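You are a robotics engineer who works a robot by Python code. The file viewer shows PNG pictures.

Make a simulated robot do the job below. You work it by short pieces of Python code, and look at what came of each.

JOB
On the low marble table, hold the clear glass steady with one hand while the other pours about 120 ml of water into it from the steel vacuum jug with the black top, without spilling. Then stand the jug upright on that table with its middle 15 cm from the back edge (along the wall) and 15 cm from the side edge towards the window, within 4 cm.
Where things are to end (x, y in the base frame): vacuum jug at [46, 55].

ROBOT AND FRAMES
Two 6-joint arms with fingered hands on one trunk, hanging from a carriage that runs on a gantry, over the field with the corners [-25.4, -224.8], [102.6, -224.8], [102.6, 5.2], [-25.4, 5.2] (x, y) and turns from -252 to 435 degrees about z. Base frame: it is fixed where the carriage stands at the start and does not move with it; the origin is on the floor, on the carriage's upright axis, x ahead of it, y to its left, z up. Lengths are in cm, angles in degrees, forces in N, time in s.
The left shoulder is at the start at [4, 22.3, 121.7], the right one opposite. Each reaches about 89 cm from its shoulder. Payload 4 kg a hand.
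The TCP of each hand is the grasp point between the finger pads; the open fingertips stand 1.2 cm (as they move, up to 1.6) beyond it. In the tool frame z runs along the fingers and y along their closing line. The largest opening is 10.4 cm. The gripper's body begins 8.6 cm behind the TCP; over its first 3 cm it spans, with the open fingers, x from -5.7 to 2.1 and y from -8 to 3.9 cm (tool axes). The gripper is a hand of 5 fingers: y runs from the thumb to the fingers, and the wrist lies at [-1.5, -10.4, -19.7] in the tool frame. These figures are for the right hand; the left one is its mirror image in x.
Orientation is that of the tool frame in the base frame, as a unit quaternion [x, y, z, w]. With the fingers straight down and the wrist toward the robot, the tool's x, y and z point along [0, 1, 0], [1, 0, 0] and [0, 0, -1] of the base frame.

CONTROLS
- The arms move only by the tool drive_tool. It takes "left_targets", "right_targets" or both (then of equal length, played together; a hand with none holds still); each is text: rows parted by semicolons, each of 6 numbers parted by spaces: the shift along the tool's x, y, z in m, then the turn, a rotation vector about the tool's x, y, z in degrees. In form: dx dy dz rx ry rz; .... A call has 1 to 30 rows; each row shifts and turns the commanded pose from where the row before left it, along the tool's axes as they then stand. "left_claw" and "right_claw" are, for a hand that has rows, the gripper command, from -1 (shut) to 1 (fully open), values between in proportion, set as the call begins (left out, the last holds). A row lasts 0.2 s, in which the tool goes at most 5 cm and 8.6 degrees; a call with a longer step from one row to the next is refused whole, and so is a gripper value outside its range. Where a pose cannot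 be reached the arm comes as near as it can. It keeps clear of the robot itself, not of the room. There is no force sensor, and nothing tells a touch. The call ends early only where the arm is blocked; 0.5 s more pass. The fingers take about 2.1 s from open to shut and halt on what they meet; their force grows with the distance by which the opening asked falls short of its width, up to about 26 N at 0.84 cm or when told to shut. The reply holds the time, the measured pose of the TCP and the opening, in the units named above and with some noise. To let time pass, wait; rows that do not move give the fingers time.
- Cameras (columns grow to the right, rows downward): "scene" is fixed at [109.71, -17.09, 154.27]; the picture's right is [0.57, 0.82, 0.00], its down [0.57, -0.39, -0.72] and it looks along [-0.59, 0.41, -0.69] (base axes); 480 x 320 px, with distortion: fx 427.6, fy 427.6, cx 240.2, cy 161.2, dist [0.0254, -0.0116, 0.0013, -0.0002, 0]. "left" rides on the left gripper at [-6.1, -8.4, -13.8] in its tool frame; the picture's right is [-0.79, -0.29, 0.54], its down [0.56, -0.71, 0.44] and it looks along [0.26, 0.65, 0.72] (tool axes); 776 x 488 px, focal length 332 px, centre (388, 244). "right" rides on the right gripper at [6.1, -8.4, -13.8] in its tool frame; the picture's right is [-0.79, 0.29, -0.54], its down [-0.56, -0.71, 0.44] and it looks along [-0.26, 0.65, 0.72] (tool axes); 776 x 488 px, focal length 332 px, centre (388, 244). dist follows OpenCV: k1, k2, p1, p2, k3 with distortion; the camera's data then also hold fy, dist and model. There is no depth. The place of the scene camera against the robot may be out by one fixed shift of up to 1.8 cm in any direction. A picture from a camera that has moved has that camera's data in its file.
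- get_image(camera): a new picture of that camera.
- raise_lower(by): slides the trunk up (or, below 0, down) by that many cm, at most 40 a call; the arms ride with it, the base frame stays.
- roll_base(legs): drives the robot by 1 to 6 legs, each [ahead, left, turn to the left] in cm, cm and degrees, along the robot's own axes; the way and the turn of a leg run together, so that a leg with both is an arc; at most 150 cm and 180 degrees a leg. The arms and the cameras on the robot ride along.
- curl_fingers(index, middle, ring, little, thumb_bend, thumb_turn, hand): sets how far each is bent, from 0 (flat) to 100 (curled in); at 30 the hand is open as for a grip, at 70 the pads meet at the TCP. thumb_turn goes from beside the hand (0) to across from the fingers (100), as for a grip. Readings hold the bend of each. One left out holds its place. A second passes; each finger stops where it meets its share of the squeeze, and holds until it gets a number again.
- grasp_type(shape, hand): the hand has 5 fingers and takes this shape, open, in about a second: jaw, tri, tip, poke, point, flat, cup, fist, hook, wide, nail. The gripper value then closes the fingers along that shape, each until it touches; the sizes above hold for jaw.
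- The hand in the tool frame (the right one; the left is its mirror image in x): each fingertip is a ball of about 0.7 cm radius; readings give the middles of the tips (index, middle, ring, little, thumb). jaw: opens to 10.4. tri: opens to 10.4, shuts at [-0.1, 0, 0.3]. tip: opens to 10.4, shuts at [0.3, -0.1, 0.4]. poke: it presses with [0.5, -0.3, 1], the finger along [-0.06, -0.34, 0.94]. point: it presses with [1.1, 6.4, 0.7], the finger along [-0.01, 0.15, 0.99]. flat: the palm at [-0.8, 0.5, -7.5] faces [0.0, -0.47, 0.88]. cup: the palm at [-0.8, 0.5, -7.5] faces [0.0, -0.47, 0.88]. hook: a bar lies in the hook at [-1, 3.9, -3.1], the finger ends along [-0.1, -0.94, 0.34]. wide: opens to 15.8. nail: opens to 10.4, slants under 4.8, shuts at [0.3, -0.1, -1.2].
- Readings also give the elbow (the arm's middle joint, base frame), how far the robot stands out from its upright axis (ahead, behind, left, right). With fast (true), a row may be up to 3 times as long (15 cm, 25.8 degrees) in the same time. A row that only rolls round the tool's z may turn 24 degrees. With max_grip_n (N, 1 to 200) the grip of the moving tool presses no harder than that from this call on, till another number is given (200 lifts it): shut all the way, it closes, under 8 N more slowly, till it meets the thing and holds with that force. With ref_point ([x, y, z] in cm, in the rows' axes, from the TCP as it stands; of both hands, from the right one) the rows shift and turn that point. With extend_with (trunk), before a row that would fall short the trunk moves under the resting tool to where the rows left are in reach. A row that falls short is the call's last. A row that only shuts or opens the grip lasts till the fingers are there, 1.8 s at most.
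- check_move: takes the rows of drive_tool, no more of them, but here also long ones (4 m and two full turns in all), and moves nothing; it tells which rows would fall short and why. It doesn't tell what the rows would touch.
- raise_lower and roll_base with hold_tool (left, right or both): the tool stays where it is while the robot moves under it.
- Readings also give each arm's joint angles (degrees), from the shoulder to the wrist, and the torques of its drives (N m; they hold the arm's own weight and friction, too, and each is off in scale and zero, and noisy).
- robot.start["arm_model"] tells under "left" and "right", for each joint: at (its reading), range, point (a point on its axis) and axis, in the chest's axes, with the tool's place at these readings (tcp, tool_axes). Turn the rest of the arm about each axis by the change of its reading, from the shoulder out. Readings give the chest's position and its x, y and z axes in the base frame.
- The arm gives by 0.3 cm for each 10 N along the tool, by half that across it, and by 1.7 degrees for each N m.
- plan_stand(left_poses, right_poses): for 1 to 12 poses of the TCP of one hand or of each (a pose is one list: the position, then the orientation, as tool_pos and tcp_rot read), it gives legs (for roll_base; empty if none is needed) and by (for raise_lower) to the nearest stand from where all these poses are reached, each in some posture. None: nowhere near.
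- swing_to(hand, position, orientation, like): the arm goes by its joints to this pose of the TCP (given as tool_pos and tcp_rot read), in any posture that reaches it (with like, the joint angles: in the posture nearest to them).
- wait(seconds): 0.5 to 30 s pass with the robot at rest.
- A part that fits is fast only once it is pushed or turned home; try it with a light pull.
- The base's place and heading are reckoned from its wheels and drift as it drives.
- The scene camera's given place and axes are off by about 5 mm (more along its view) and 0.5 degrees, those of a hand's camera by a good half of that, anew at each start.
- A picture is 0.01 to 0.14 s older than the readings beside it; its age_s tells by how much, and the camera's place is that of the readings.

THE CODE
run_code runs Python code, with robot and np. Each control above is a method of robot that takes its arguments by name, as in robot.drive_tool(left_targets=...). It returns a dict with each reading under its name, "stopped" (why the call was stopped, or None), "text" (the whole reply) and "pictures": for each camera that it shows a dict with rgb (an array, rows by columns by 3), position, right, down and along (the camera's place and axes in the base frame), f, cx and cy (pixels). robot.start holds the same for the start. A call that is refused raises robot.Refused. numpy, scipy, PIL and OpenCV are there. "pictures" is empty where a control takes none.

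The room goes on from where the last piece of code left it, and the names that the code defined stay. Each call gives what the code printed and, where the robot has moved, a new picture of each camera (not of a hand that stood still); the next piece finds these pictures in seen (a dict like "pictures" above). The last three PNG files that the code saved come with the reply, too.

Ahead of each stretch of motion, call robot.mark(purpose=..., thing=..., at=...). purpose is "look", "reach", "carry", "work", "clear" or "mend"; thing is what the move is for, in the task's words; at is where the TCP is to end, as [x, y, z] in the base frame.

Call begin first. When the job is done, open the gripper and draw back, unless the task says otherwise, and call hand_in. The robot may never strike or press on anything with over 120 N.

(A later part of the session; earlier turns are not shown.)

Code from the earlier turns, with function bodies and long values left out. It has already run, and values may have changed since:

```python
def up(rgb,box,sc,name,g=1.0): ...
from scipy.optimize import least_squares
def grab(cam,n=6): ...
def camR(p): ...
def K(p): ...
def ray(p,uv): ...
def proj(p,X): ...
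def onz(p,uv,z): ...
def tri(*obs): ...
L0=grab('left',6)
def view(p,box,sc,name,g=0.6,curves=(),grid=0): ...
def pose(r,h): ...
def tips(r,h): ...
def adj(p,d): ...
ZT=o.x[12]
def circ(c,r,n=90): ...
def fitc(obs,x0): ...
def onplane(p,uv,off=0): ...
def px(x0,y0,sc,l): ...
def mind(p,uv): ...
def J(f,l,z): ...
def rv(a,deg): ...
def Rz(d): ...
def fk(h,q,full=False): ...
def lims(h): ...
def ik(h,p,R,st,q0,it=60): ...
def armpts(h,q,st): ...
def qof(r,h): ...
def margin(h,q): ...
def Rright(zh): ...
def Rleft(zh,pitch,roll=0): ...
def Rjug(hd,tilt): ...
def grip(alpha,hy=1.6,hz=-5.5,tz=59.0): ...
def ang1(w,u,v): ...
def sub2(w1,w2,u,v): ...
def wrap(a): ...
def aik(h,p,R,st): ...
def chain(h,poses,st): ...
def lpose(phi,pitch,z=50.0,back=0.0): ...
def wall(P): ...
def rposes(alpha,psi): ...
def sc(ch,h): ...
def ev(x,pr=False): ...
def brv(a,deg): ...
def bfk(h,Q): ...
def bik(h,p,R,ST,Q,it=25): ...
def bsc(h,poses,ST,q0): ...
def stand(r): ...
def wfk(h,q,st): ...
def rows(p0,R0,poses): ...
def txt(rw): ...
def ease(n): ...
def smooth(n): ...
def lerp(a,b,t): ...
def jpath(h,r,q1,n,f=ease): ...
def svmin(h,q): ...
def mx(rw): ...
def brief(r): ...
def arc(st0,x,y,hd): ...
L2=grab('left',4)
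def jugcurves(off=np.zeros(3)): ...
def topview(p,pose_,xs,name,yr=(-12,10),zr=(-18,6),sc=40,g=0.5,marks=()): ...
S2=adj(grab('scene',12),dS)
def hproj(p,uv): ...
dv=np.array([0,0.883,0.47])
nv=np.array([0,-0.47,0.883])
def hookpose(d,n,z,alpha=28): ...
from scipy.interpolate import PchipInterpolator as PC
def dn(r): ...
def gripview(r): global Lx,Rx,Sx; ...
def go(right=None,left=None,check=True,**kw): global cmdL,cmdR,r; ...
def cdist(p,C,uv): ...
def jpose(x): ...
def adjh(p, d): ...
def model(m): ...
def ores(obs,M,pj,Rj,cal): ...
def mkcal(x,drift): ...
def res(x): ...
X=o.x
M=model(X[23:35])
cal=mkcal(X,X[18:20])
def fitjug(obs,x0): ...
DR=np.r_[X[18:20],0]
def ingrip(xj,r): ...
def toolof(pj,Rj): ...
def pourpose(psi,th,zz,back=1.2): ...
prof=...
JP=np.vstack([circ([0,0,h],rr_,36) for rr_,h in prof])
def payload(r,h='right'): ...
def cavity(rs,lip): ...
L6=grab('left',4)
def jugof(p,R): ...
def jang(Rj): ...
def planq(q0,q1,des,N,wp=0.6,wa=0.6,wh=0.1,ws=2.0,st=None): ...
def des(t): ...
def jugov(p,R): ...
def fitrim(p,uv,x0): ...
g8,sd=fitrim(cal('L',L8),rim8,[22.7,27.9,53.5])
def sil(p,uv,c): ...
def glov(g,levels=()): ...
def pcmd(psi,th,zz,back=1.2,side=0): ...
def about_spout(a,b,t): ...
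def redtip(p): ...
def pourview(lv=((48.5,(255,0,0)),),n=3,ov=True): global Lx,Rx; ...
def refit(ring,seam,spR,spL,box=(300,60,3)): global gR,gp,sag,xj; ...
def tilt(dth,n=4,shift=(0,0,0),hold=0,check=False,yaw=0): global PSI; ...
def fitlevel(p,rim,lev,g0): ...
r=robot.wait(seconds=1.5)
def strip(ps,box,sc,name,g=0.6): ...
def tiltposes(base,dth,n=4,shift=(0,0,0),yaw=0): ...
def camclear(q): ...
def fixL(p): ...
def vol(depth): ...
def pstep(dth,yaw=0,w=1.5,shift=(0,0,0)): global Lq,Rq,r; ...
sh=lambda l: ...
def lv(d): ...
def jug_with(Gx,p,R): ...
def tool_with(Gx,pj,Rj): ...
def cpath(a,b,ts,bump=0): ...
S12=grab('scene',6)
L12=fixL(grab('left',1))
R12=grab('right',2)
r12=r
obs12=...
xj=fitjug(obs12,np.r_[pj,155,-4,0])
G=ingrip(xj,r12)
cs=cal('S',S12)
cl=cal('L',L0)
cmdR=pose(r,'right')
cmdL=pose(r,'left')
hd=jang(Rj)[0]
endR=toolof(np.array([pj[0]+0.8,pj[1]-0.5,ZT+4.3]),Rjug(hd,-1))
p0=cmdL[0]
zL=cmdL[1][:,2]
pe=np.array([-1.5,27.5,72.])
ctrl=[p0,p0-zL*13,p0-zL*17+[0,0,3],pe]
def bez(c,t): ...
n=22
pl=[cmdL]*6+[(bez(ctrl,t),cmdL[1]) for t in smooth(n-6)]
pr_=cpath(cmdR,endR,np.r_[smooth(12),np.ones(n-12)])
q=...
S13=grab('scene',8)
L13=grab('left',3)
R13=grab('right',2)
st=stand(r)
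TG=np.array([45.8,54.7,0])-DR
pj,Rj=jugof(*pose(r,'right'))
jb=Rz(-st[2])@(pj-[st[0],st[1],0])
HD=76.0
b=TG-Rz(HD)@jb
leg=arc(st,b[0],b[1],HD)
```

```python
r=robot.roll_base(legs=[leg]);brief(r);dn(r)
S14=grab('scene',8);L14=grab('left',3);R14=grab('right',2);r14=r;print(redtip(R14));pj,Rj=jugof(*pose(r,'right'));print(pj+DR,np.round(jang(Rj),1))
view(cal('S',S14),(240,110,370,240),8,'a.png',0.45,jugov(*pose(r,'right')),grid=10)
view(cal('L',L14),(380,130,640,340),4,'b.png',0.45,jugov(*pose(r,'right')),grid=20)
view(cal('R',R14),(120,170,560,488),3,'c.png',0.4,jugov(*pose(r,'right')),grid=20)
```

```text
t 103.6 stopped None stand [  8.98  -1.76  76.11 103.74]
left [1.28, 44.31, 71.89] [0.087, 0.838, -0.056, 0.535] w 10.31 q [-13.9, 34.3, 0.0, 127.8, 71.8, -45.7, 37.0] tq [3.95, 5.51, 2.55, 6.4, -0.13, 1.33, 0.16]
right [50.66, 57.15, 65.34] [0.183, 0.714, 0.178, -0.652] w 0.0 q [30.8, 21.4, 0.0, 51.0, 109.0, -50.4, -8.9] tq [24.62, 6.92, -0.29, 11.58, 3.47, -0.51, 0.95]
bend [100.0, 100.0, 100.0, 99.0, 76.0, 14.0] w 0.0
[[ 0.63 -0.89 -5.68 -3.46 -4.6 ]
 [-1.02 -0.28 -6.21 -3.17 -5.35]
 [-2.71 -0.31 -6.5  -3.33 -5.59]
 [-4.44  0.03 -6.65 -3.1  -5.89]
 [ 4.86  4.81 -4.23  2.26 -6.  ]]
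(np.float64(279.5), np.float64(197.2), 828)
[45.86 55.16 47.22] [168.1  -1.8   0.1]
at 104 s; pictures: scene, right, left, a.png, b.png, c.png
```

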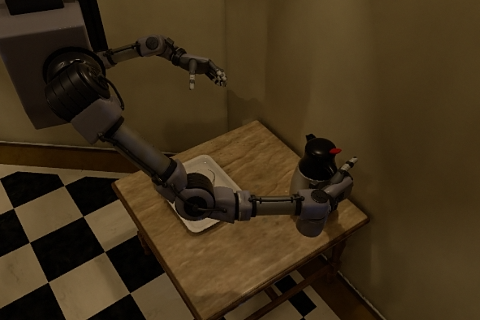

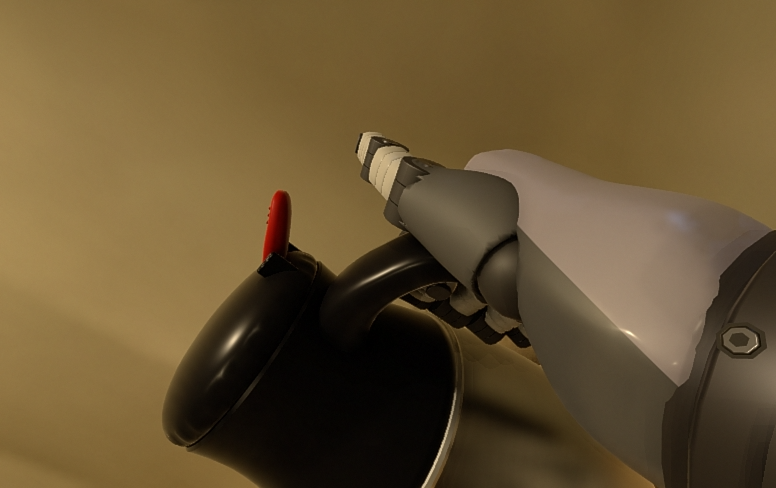

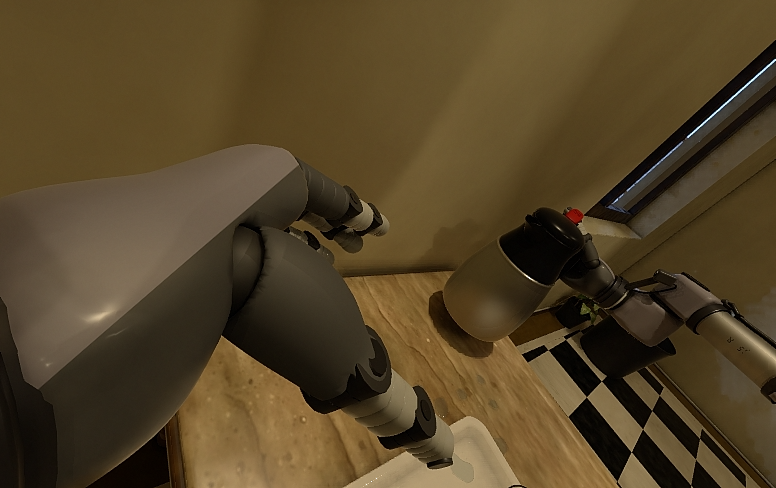

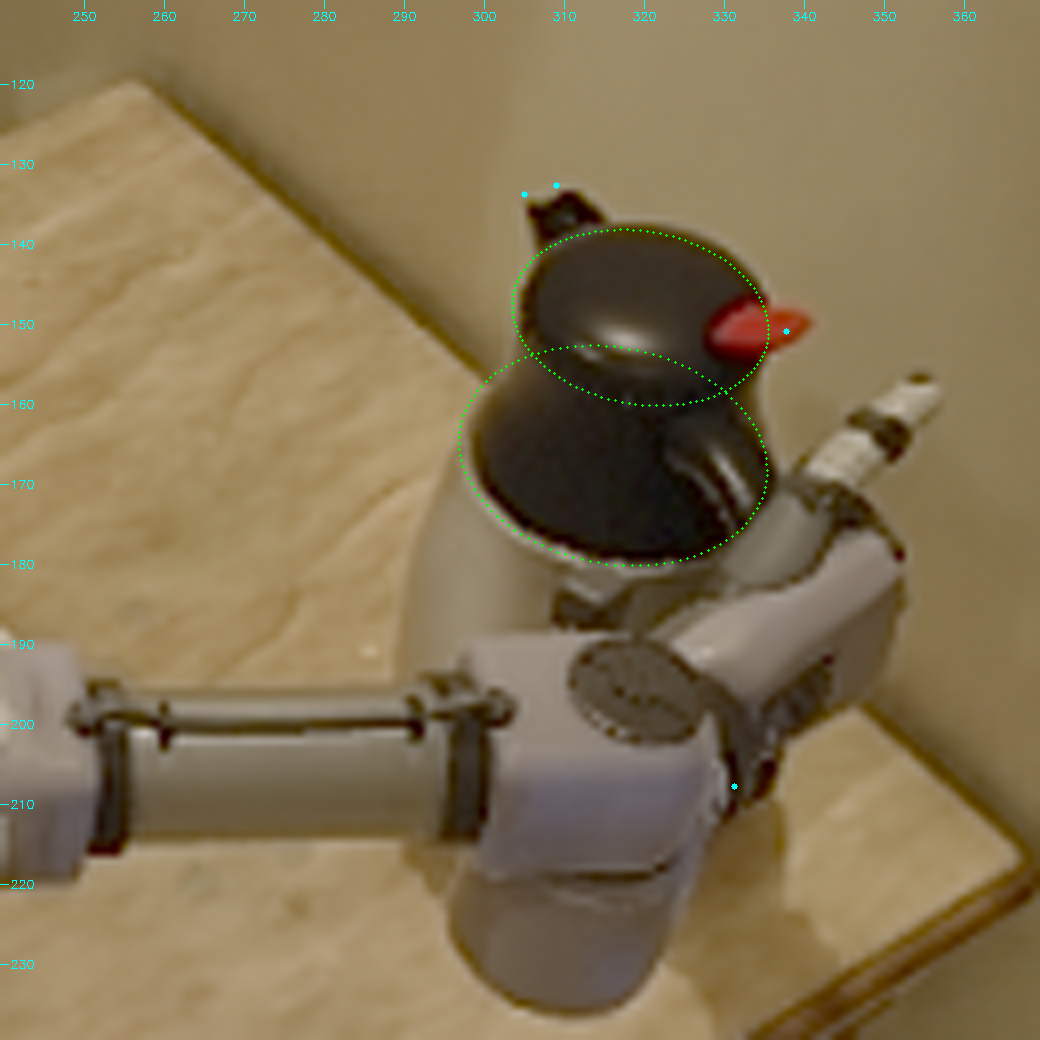

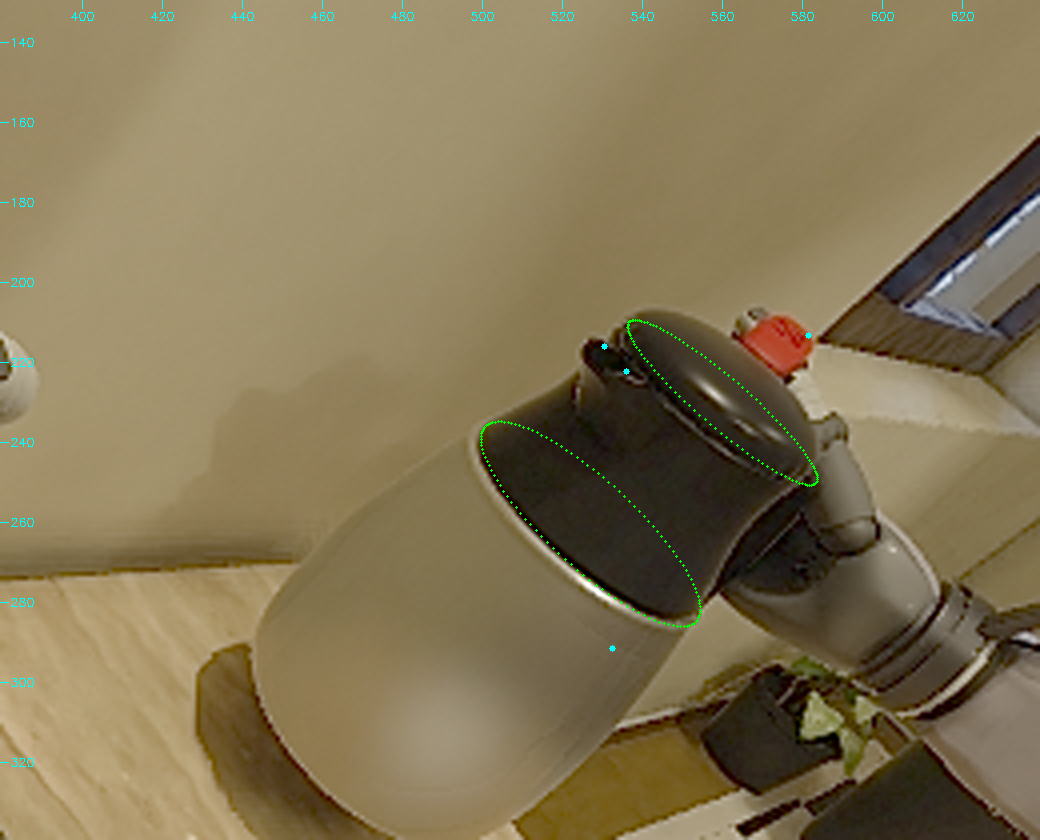

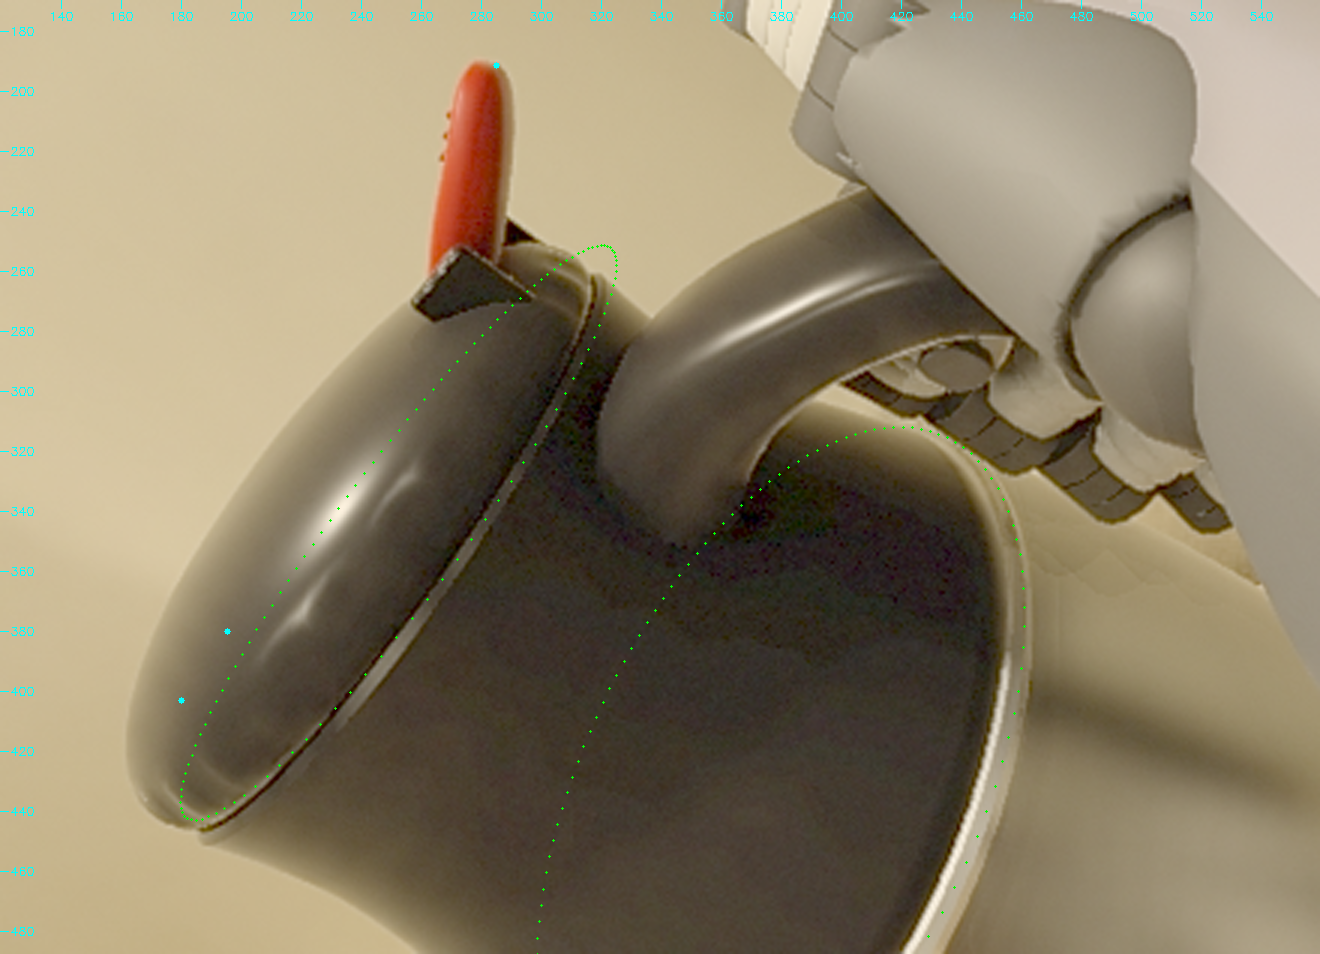

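```python
cmdR=pose(r,'right');pj,Rj=jugof(*cmdR)
endR=toolof(np.array([pj[0]-0.2,pj[1]-0.6,ZT-0.35]),Rjug(jang(Rj)[0],-0.3))
ts=np.array([.05,.15,.3,.46,.6,.72,.81,.88,.93,.97,1.0])
print(ik('right',*endR,stand(r),qof(r,'right')))
robot.mark(purpose='carry',thing='steel vacuum jug',at=endR[0].round(1).tolist())
go(right=[lerp(cmdR,endR,t) for t in ts]);brief(r);dn(r);print(cmdR[0])
S15=grab('scene',6);L15=grab('left',3);R15=grab('right',2);r15=r;print(redtip(R15))
def jugat(x): 
    pj,Rj=jpose(x);f=lambda A:np.atleast_2d(A)@Rj.T+pj
    return [(f(M['ring']),(0,255,0)),(f(M['seam']),(0,255,0)),(f(circ([0,0,0.4],6.8)),(255,0,0))]
view(cal('S',S15),(240,110,370,240),8,'a.png',0.45,jugat([45.8,54.7,ZT,168,0,0]),grid=10)
view(cal('L',L15),(380,170,640,380),4,'b.png',0.45,jugat([45.8,54.7,ZT,168,0,0]),grid=20)
```

```text
(array([ 37.65,  19.8 ,  30.8 , 114.66, -55.62, -25.23]), np.float64(0.009718120930613555))
t 106.2 stopped None stand [  9.14  -1.76  76.11 103.84]
left [1.39, 44.26, 71.96] [0.087, 0.838, -0.056, 0.535] w 10.31 q [-13.9, 34.3, 0.0, 127.7, 71.8, -45.7, 37.0] tq [4.0, 5.23, 1.76, 6.35, -0.18, 1.33, 0.24]
right [50.35, 56.45, 61.22] [0.181, 0.722, 0.18, -0.644] w 0.0 q [36.3, 20.1, 0.0, 33.8, 114.4, -55.0, -23.5] tq [20.64, 5.29, 0.25, 8.19, 2.31, -0.93, 0.45]
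bend [100.0, 100.0, 100.0, 99.0, 76.0, 13.0] w 0.0
[[ 0.56 -0.94 -5.77 -3.54 -4.65]
 [-1.07 -0.29 -6.24 -3.19 -5.37]
 [-2.71 -0.31 -6.5  -3.33 -5.59]
 [-4.44  0.03 -6.65 -3.1  -5.89]
 [ 4.86  4.81 -4.23  2.26 -6.  ]]
[50.   56.63 60.81]
(np.float64(278.0), np.float64(193.1), 864)
at 106 s; pictures: scene, right, a.png, b.png
```

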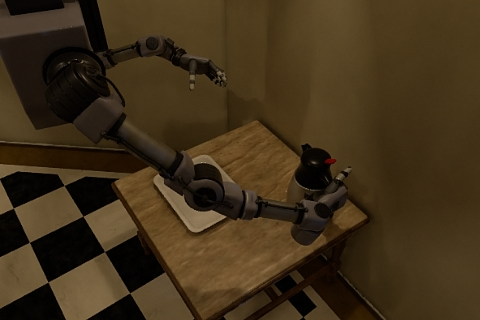

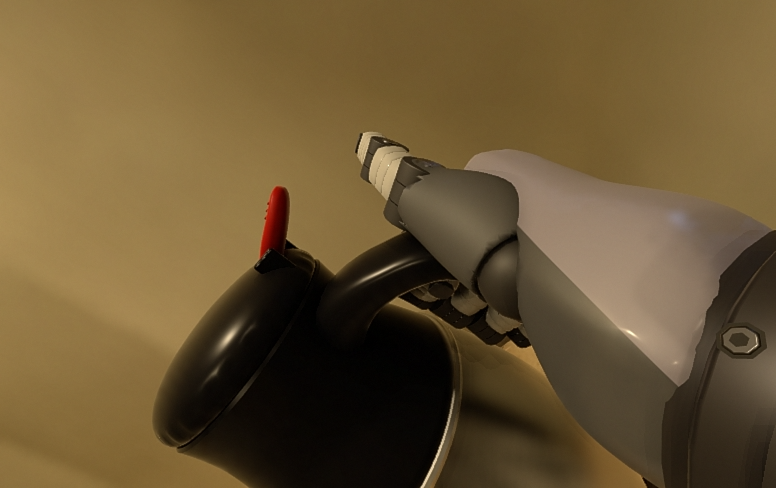

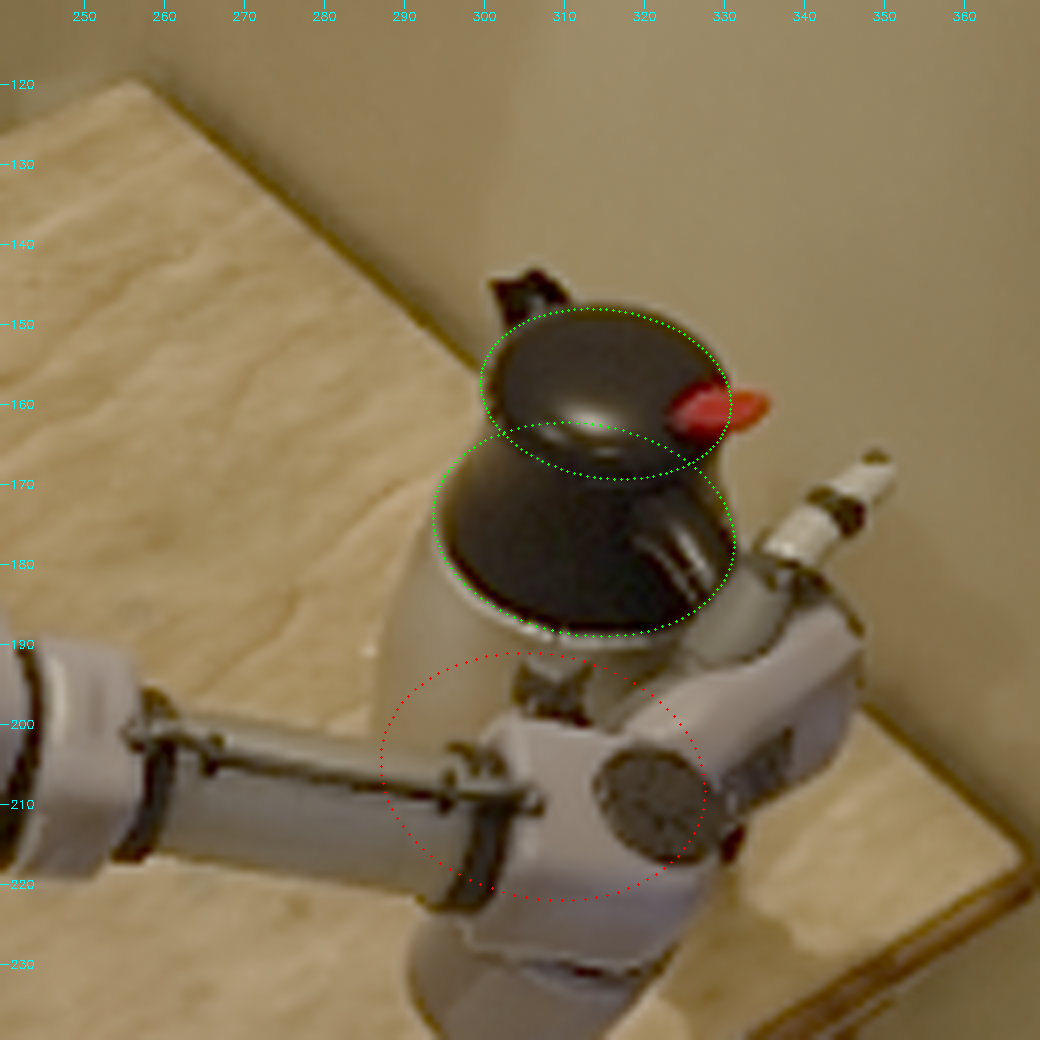

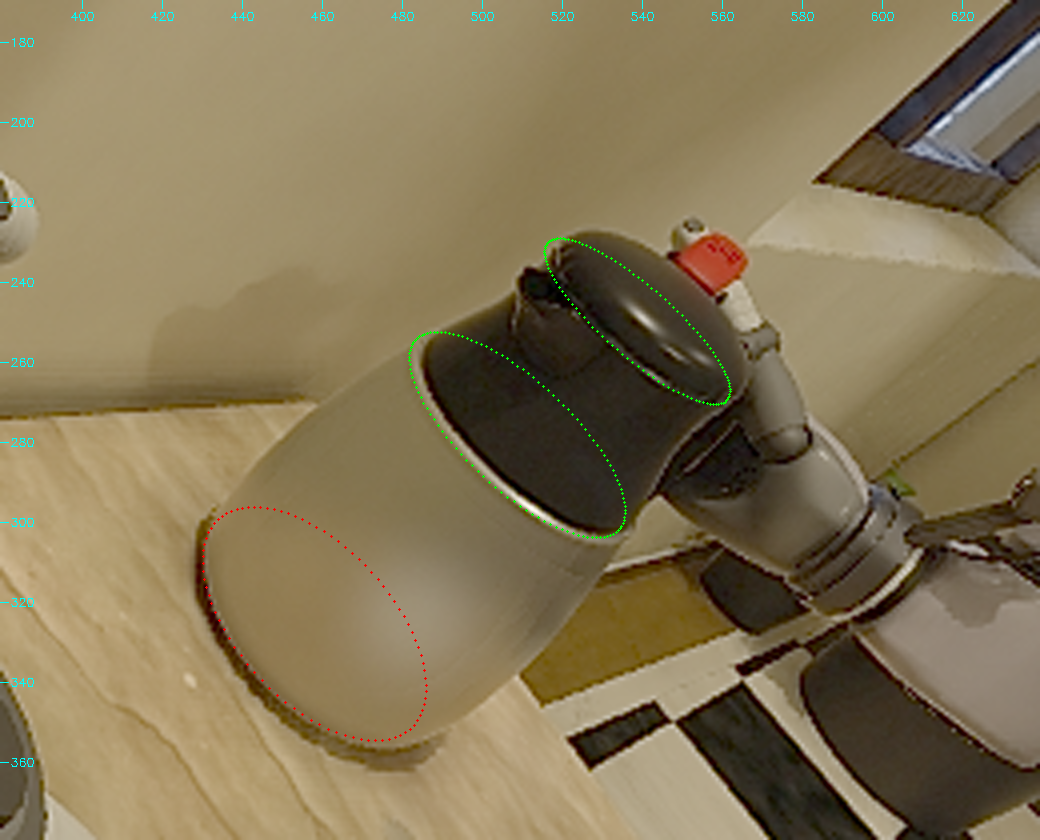

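```python
cmdR=pose(r,'right')
robot.mark(purpose='clear',thing='steel vacuum jug',at=cmdR[0].round(1).tolist())
go(right=[(cmdR[0]+[0,0,-0.3*t],cmdR[1]) for t in np.r_[smooth(3),np.ones(8)]],right_claw=1.0);brief(r);dn(r)
S16=grab('scene',6);L16=grab('left',3);R16=grab('right',2);r16=r;print(redtip(R16))
view(cal('S',S16),(240,110,370,240),8,'a.png',0.45,jugat([45.8,54.7,ZT,168,0,0])+[(tips(r,'right')+DR,(0,255,255))],grid=10)
view(cal('L',L16),(380,170,640,380),4,'b.png',0.45,jugat([45.8,54.7,ZT,168,0,0]),grid=20)
```

```text
t 109.2 stopped None stand [  9.09  -1.63  76.11 103.78]
left [1.47, 44.25, 71.82] [0.088, 0.838, -0.055, 0.535] w 10.31 q [-13.9, 34.3, 0.0, 127.8, 71.8, -45.7, 37.0] tq [3.64, 5.77, 2.46, 6.33, -0.18, 1.34, 0.17]
right [50.46, 56.78, 60.86] [0.18, 0.725, 0.182, -0.639] w 4.0 q [39.8, 19.9, 0.0, 27.0, 115.1, -56.7, -27.5] tq [15.87, 2.93, 0.53, 4.93, 0.46, -0.4, -0.26]
bend [59.0, 53.0, 58.0, 67.0, 74.0, 13.0] w 4.0
[[ 0.97  3.23 -1.73  2.04 -3.05]
 [-1.04  3.58 -1.04  2.67 -2.6 ]
 [-2.95  3.12 -1.54  2.03 -2.83]
 [-4.86  2.1  -2.96  0.46 -3.6 ]
 [ 5.    4.79 -4.17  2.27 -5.93]]
(np.float64(268.7), np.float64(195.1), 961)
at 109 s; pictures: scene, right, a.png, b.png
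```

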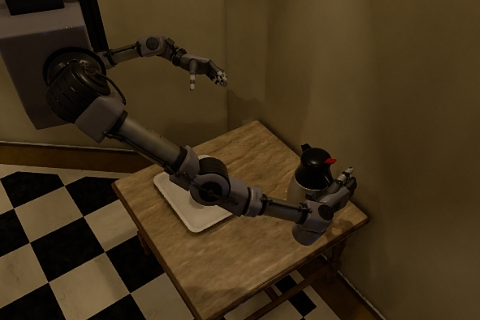

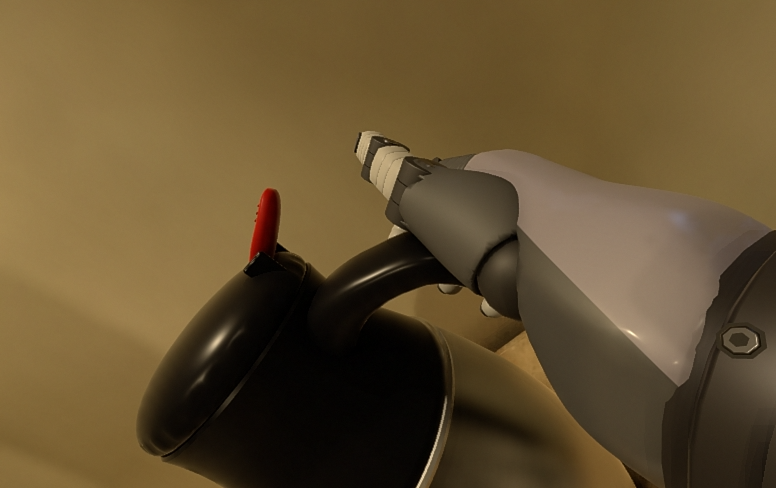

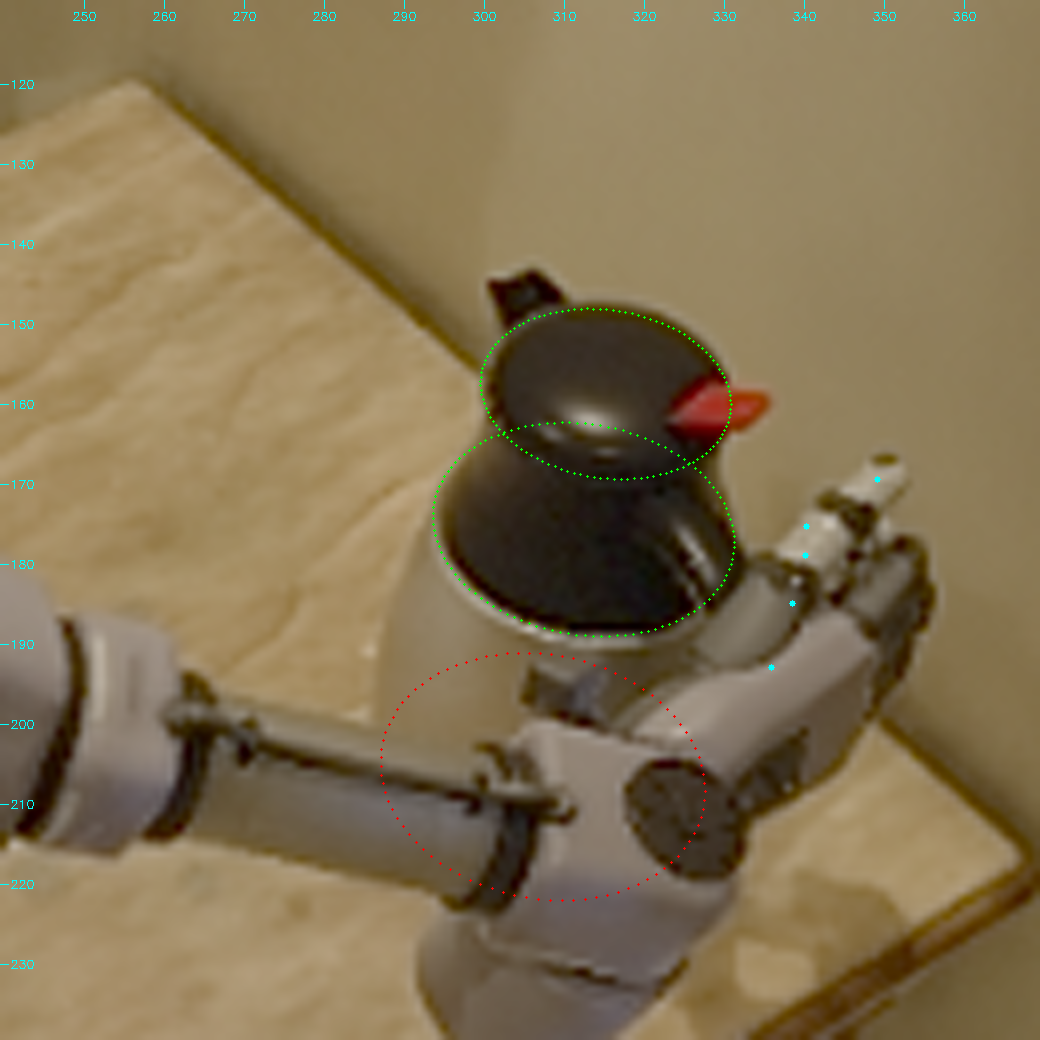

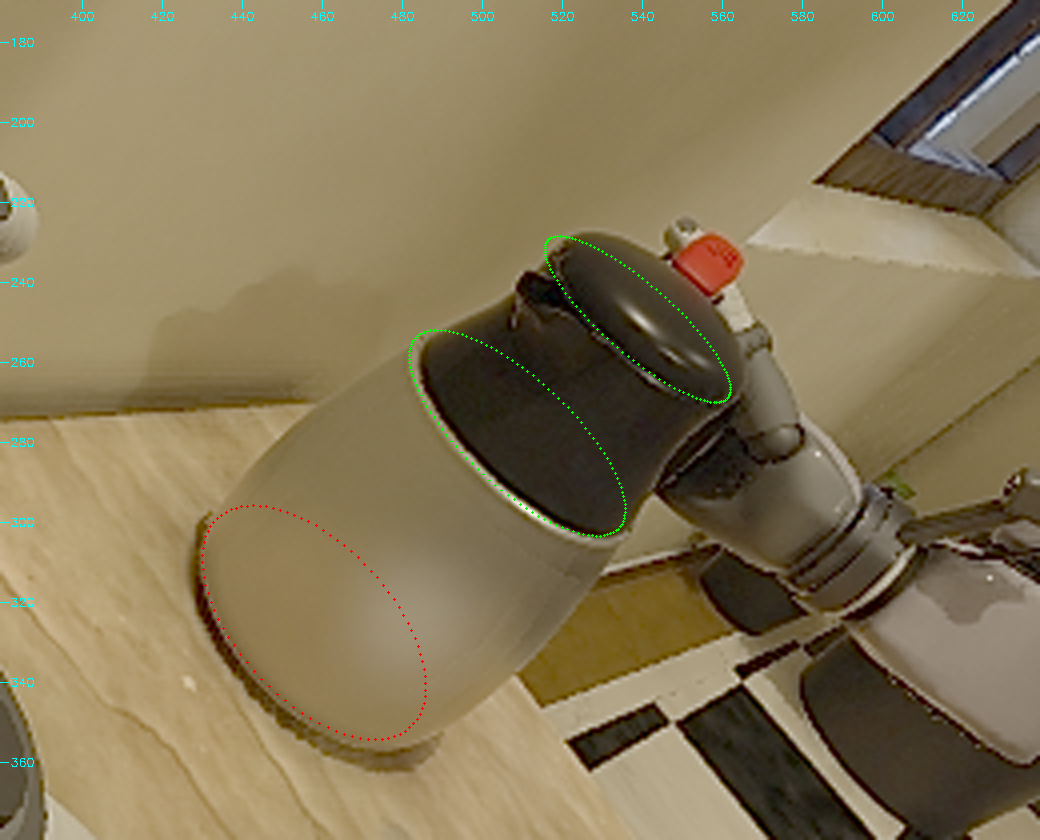

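```python
cmdR=pose(r,'right');st=stand(r);pj,Rj=jugof(*cmdR);hd=jang(Rj)[0];pj=np.array([45.9,54.6,ZT])-DR;Rj=Rjug(hd,0)
hc=np.array([(-11.2,7.5),(-11.3,10),(-11.3,13),(-11.1,16),(-10.6,18.3),(-9.5,19.9),(-7.5,20.7),(-5.5,20.7)])
hs=np.c_[np.interp(np.linspace(0,7,40),range(8),hc[:,0]),np.interp(np.linspace(0,7,40),range(8),hc[:,1])]
HP=np.vstack([np.c_[hs[:,0],np.full(40,l),hs[:,1]] for l in(-0.5,0,0.5)])@Rj.T+pj
prof2=np.c_[np.interp(np.linspace(0,11,45),range(12),prof[:,0]),np.interp(np.linspace(0,11,45),range(12),prof[:,1])]
BP=np.vstack([circ([0,0,h],a,48) for a,h in prof2]+[M['lev'][None]])@Rj.T+pj
Ht=np.vstack([np.array(r['right_fingertips']),[[1.1,4.7,-2],[-1,5.3,-1.3],[-3,5,-1.8],[-5,3.6,-3],[1.2,5.6,-4.5]]]);Hc=np.array([[6.1,-8.4,-13.8]])
p0,R0=cmdR;nW=R0@nv;dW=R0@dv;nW[2]=0;dW[2]=0;H=HP[50]
kn=np.array([[0,0,0,0,0],[0.18,2.0,0.6,0.7,-3],[0.42,7.5,1.3,3.5,-13],[0.65,11,6,8,-15],[1,12,20,14,-12]])
f=PC(kn[:,0],kn[:,1:])
def wp(t):
    a,b,c,y=f(t);Rr=Rz(y);return H+Rr@(p0-H)-nW*a-dW*b+[0,0,c],Rr@R0
ps=[wp(t) for t in ease(20)];q=qof(r,'right')
for p,R in ps:
    q,e=ik('right',p,R,st,q);W=Ht@R.T+p;dd=lambda A,B_:np.linalg.norm(A[:,None]-B_[None],axis=2).min().round(1)
    print(p.round(1),q.round(0),round(e,1),round(svmin('right',q),1),'fing-handle',dd(W,HP),'fing-body',dd(W,BP),'cam',dd(Hc@R.T+p,BP),'ymax',W[:,1].max().round(0))
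print(mx(rows(*cmdR,ps)),robot.check_move(right_targets=txt(rows(*cmdR,ps)))['text'])
```

```text
[50.7 56.7 60.9] [ 39.  20.  28. 115. -57. -27.] 0.0 1.0 fing-handle 4.7 fing-body 2.4 cam 12.1 ymax 61.0
[51.  56.6 61. ] [ 38.  20.  30. 115. -56. -26.] 0.0 1.3 fing-handle 4.5 fing-body 2.8 cam 12.4 ymax 61.0
[51.5 56.6 61.2] [ 37.  21.  32. 116. -55. -25.] 0.0 1.6 fing-handle 4.1 fing-body 3.3 cam 12.8 ymax 60.0
[52.2 56.5 61.4] [ 36.  21.  34. 116. -54. -24.] 0.0 1.9 fing-handle 3.8 fing-body 4.0 cam 13.2 ymax 60.0
[53.1 56.5 61.7] [ 35.  22.  36. 116. -52. -23.] 0.0 2.1 fing-handle 3.6 fing-body 4.9 cam 13.8 ymax 60.0
[54.5 56.6 62.2] [ 34.  23.  39. 116. -49. -21.] 0.0 2.4 fing-handle 3.8 fing-body 6.3 cam 14.6 ymax 60.0
[56.2 56.7 62.9] [ 33.  24.  42. 117. -46. -19.] 0.0 2.7 fing-handle 4.8 fing-body 8.1 cam 15.5 ymax 60.0
[58.  56.8 63.7] [ 32.  25.  45. 117. -43. -17.] 0.0 2.9 fing-handle 6.1 fing-body 10.0 cam 16.6 ymax 60.0
[59.4 56.6 64.6] [ 31.  26.  47. 116. -41. -14.] 0.0 3.1 fing-handle 7.2 fing-body 11.4 cam 17.8 ymax 60.0
[60.6 55.7 65.8] [ 28.  28.  52. 115. -40. -10.] 0.0 3.4 fing-handle 8.2 fing-body 12.3 cam 19.4 ymax 59.0
[61.7 54.4 67.1] [ 25.  30.  59. 114. -38.  -5.] 0.0 3.7 fing-handle 9.3 fing-body 13.3 cam 21.4 ymax 57.0
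[62.4 52.8 68.4] [ 21.  33.  65. 114. -35.  -1.] 0.0 3.8 fing-handle 10.3 fing-body 14.1 cam 23.3 ymax 56.0
[62.7 51.1 69.5] [ 17.  36.  71. 115. -33.   3.] 0.0 3.8 fing-handle 11.2 fing-body 14.6 cam 25.0 ymax 54.0
[62.9 49.2 70.5] [ 13.  39.  76. 116. -31.   5.] 0.0 3.8 fing-handle 12.2 fing-body 15.3 cam 26.8 ymax 52.0
[63.  47.2 71.5] [  9.  43.  81. 120. -29.   6.] 0.0 3.7 fing-handle 13.3 fing-body 16.2 cam 28.6 ymax 50.0
[63.1 45.1 72.4] [  4.  47.  85. 127. -27.   4.] 0.0 3.6 fing-handle 14.5 fing-body 17.3 cam 30.5 ymax 48.0
[63.  43.  73.2] [  0.  52.  87. 136. -26.  -1.] 0.0 3.8 fing-handle 15.9 fing-body 18.6 cam 32.4 ymax 46.0
[63.  41.1 73.8] [ -4.  57.  88. 148. -25.  -8.] 0.0 4.1 fing-handle 17.2 fing-body 19.9 cam 34.1 ymax 44.0
[62.9 39.3 74.4] [ -8.  61.  89. 160. -26. -17.] 0.0 4.3 fing-handle 18.5 fing-body 20.9 cam 35.7 ymax 42.0
[62.8 37.8 74.9] [-11.  65.  88. 164. -27. -24.] 2.7 4.1 fing-handle 19.7 fing-body 21.7 cam 37.1 ymax 41.0
(np.float64(2.2766913840140646), np.float64(3.0388214471170705)) right hand would fall short: row 20 (row 20: joint 4 at its end (1 is at the shoulder); short by 0.8 cm and 0.0 degrees; another posture of the arm reaches the last pose; with extend_with the robot looks for a place from which the rows are in reach)
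right fingertips at the last pose, as now bent (base frame): [[65.9, 38.9, 75.7], [65.8, 39.5, 73.7], [66.0, 38.7, 71.9], [66.7, 36.8, 70.1], [68.4, 38.6, 80.1]]
at 109 s; pictures: scene
```

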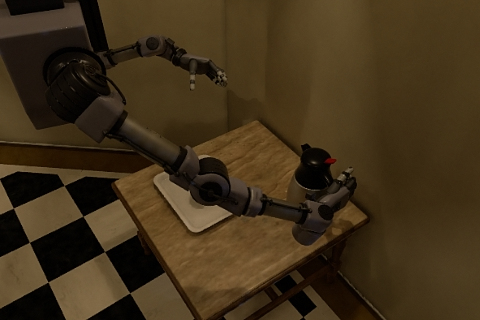

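```python
ps=[wp(0.8*t) for t in ease(16)]
robot.mark(purpose='clear',thing='steel vacuum jug',at=ps[-1][0].round(1).tolist())
go(right=ps);brief(r)
S17=grab('scene',10);L17=grab('left',4);r17=r
view(cal('S',S17),(130,105,380,270),5,'a.png',0.55,jugat([45.8,54.7,ZT,168,0,0])+glov(g8),grid=20)
view(cal('L',L17),(330,200,640,488),4,'b.png',0.5,jugat([45.8,54.7,ZT,168,0,0]),grid=20)
view(cal('L',L13),(340,270,490,420),7,'c.png',0.7,grid=20)
```

```text
t 113.6 stopped None stand [  9.11  -1.69  76.11 103.8 ]
left [1.37, 44.41, 71.87] [0.088, 0.838, -0.055, 0.535] w 10.31 q [-13.9, 34.3, 0.0, 127.8, 71.8, -45.7, 37.0] tq [3.78, 5.24, 2.05, 6.01, -0.24, 1.26, 0.23]
right [62.65, 46.75, 71.34] [0.273, 0.696, 0.258, -0.612] w 4.0 q [7.7, 43.0, 0.0, 81.8, 120.0, -28.6, 6.7] tq [11.39, 13.78, -0.12, 5.29, 0.43, 0.05, -0.27]
at 114 s; pictures: scene, right, a.png, b.png, c.png
```

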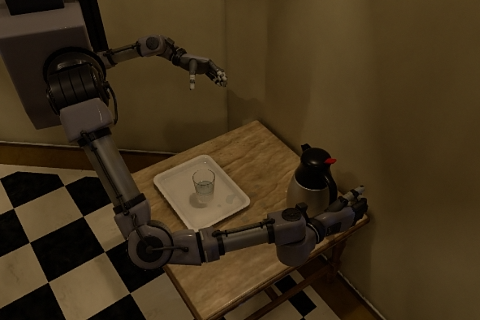

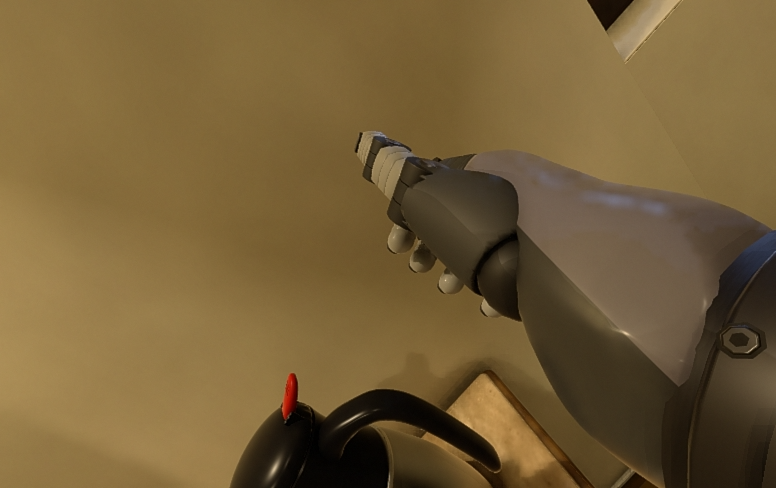

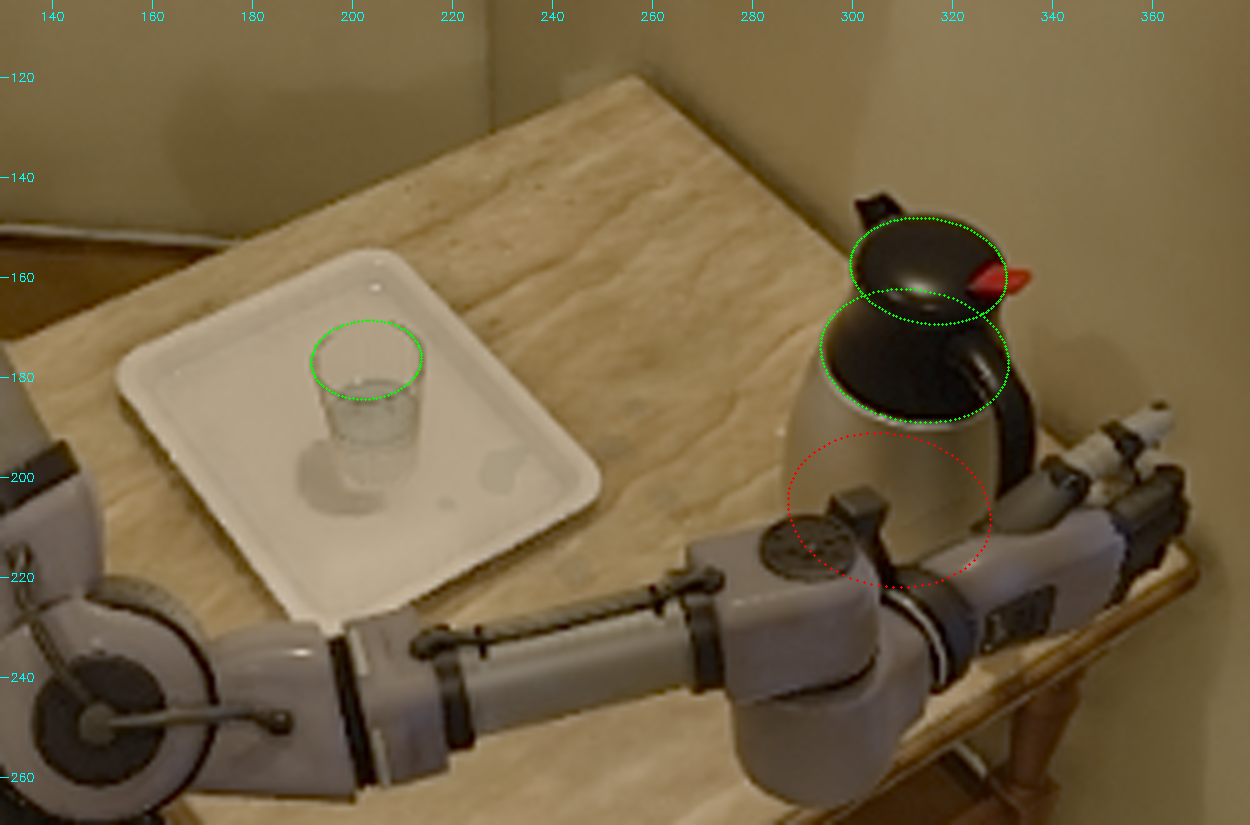

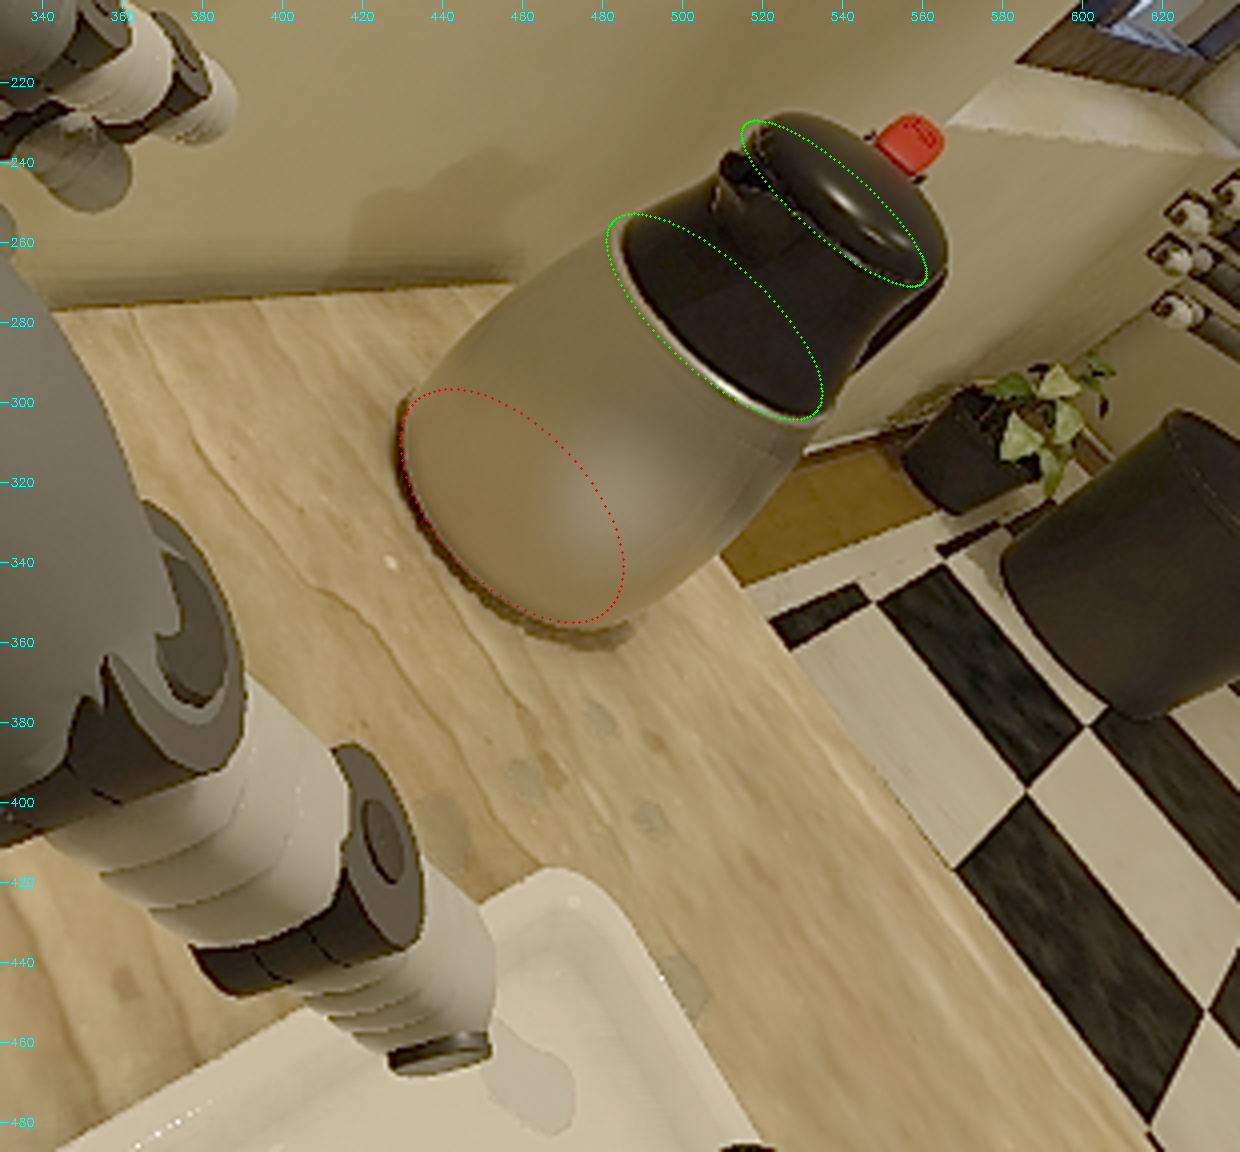

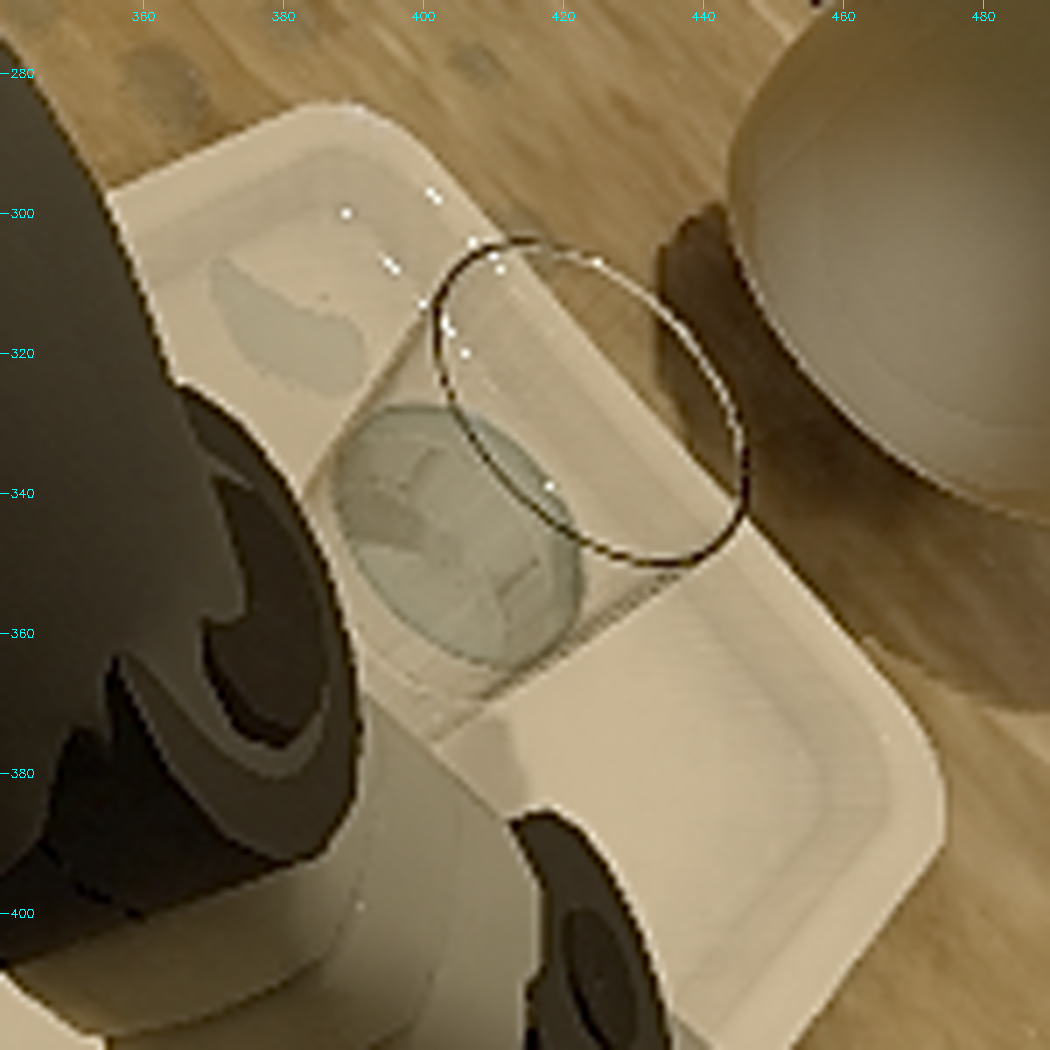

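```python
c13=cal('L',L13)
rim=px(340,270,7,[(435,325),(455,268),(520,241),(597,262),(680,325),(735,415),(747,490),(720,548),(665,565),(580,540),(500,475),(450,400)])
lev=px(340,270,7,[(332,480),(352,428),(410,403),(470,418),(540,472),(578,545),(583,600),(560,652),(510,669),(450,650),(385,600),(345,540)])
g,sd=fitrim(c13,rim,g8);o=least_squares(lambda z:cdist(c13,circ([g[0],g[1],g[2]-z[0]],z[1],120),np.array(lev)),[5,3.05]);print(g,sd,'depth, radius',o.x,np.std(o.fun))
d,rw=o.x;rf=rw-0.093*(9.9-d);print('ml',np.pi/3*(9.9-d)*(rw*rw+rw*rf+rf*rf),vol(d))
cs=cal('S',S17);ring=px(130,105,5,[(821,350),(835,388),(870,414),(920,424),(965,418)])+px(240,110,8,[(437,520),(455,580),(510,622),(600,640),(680,625)])
print('jug',least_squares(lambda c:cdist(cs,circ([c[0],c[1],ZT+X[23]],X[24],120),np.array(ring)),[46,55]).x)
S2r=dict(S2);strip([S2r,S17],(145,145,285,240),5,'a.png',0.9)
```

```text
[22.39 28.13 53.84] 0.12906679862428364 depth, radius [4.98 3.01] 0.27040684860392245
ml 119.76212048627487 124.78934966998673
jug [46.02 54.56]
at 114 s; pictures: a.png
```

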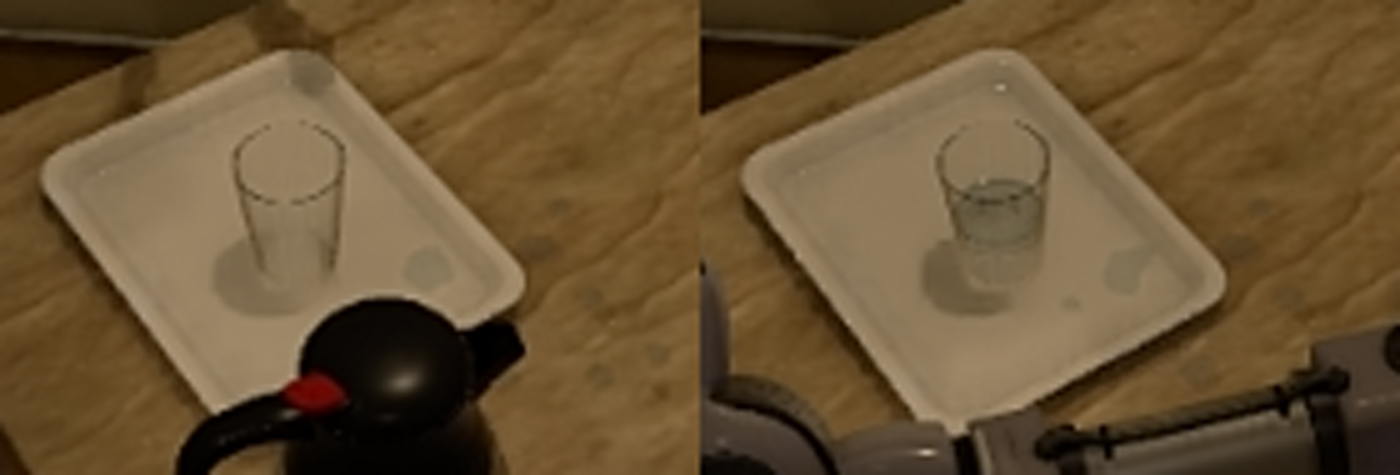

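Request:
hand_in()

```text
Handed in.
```

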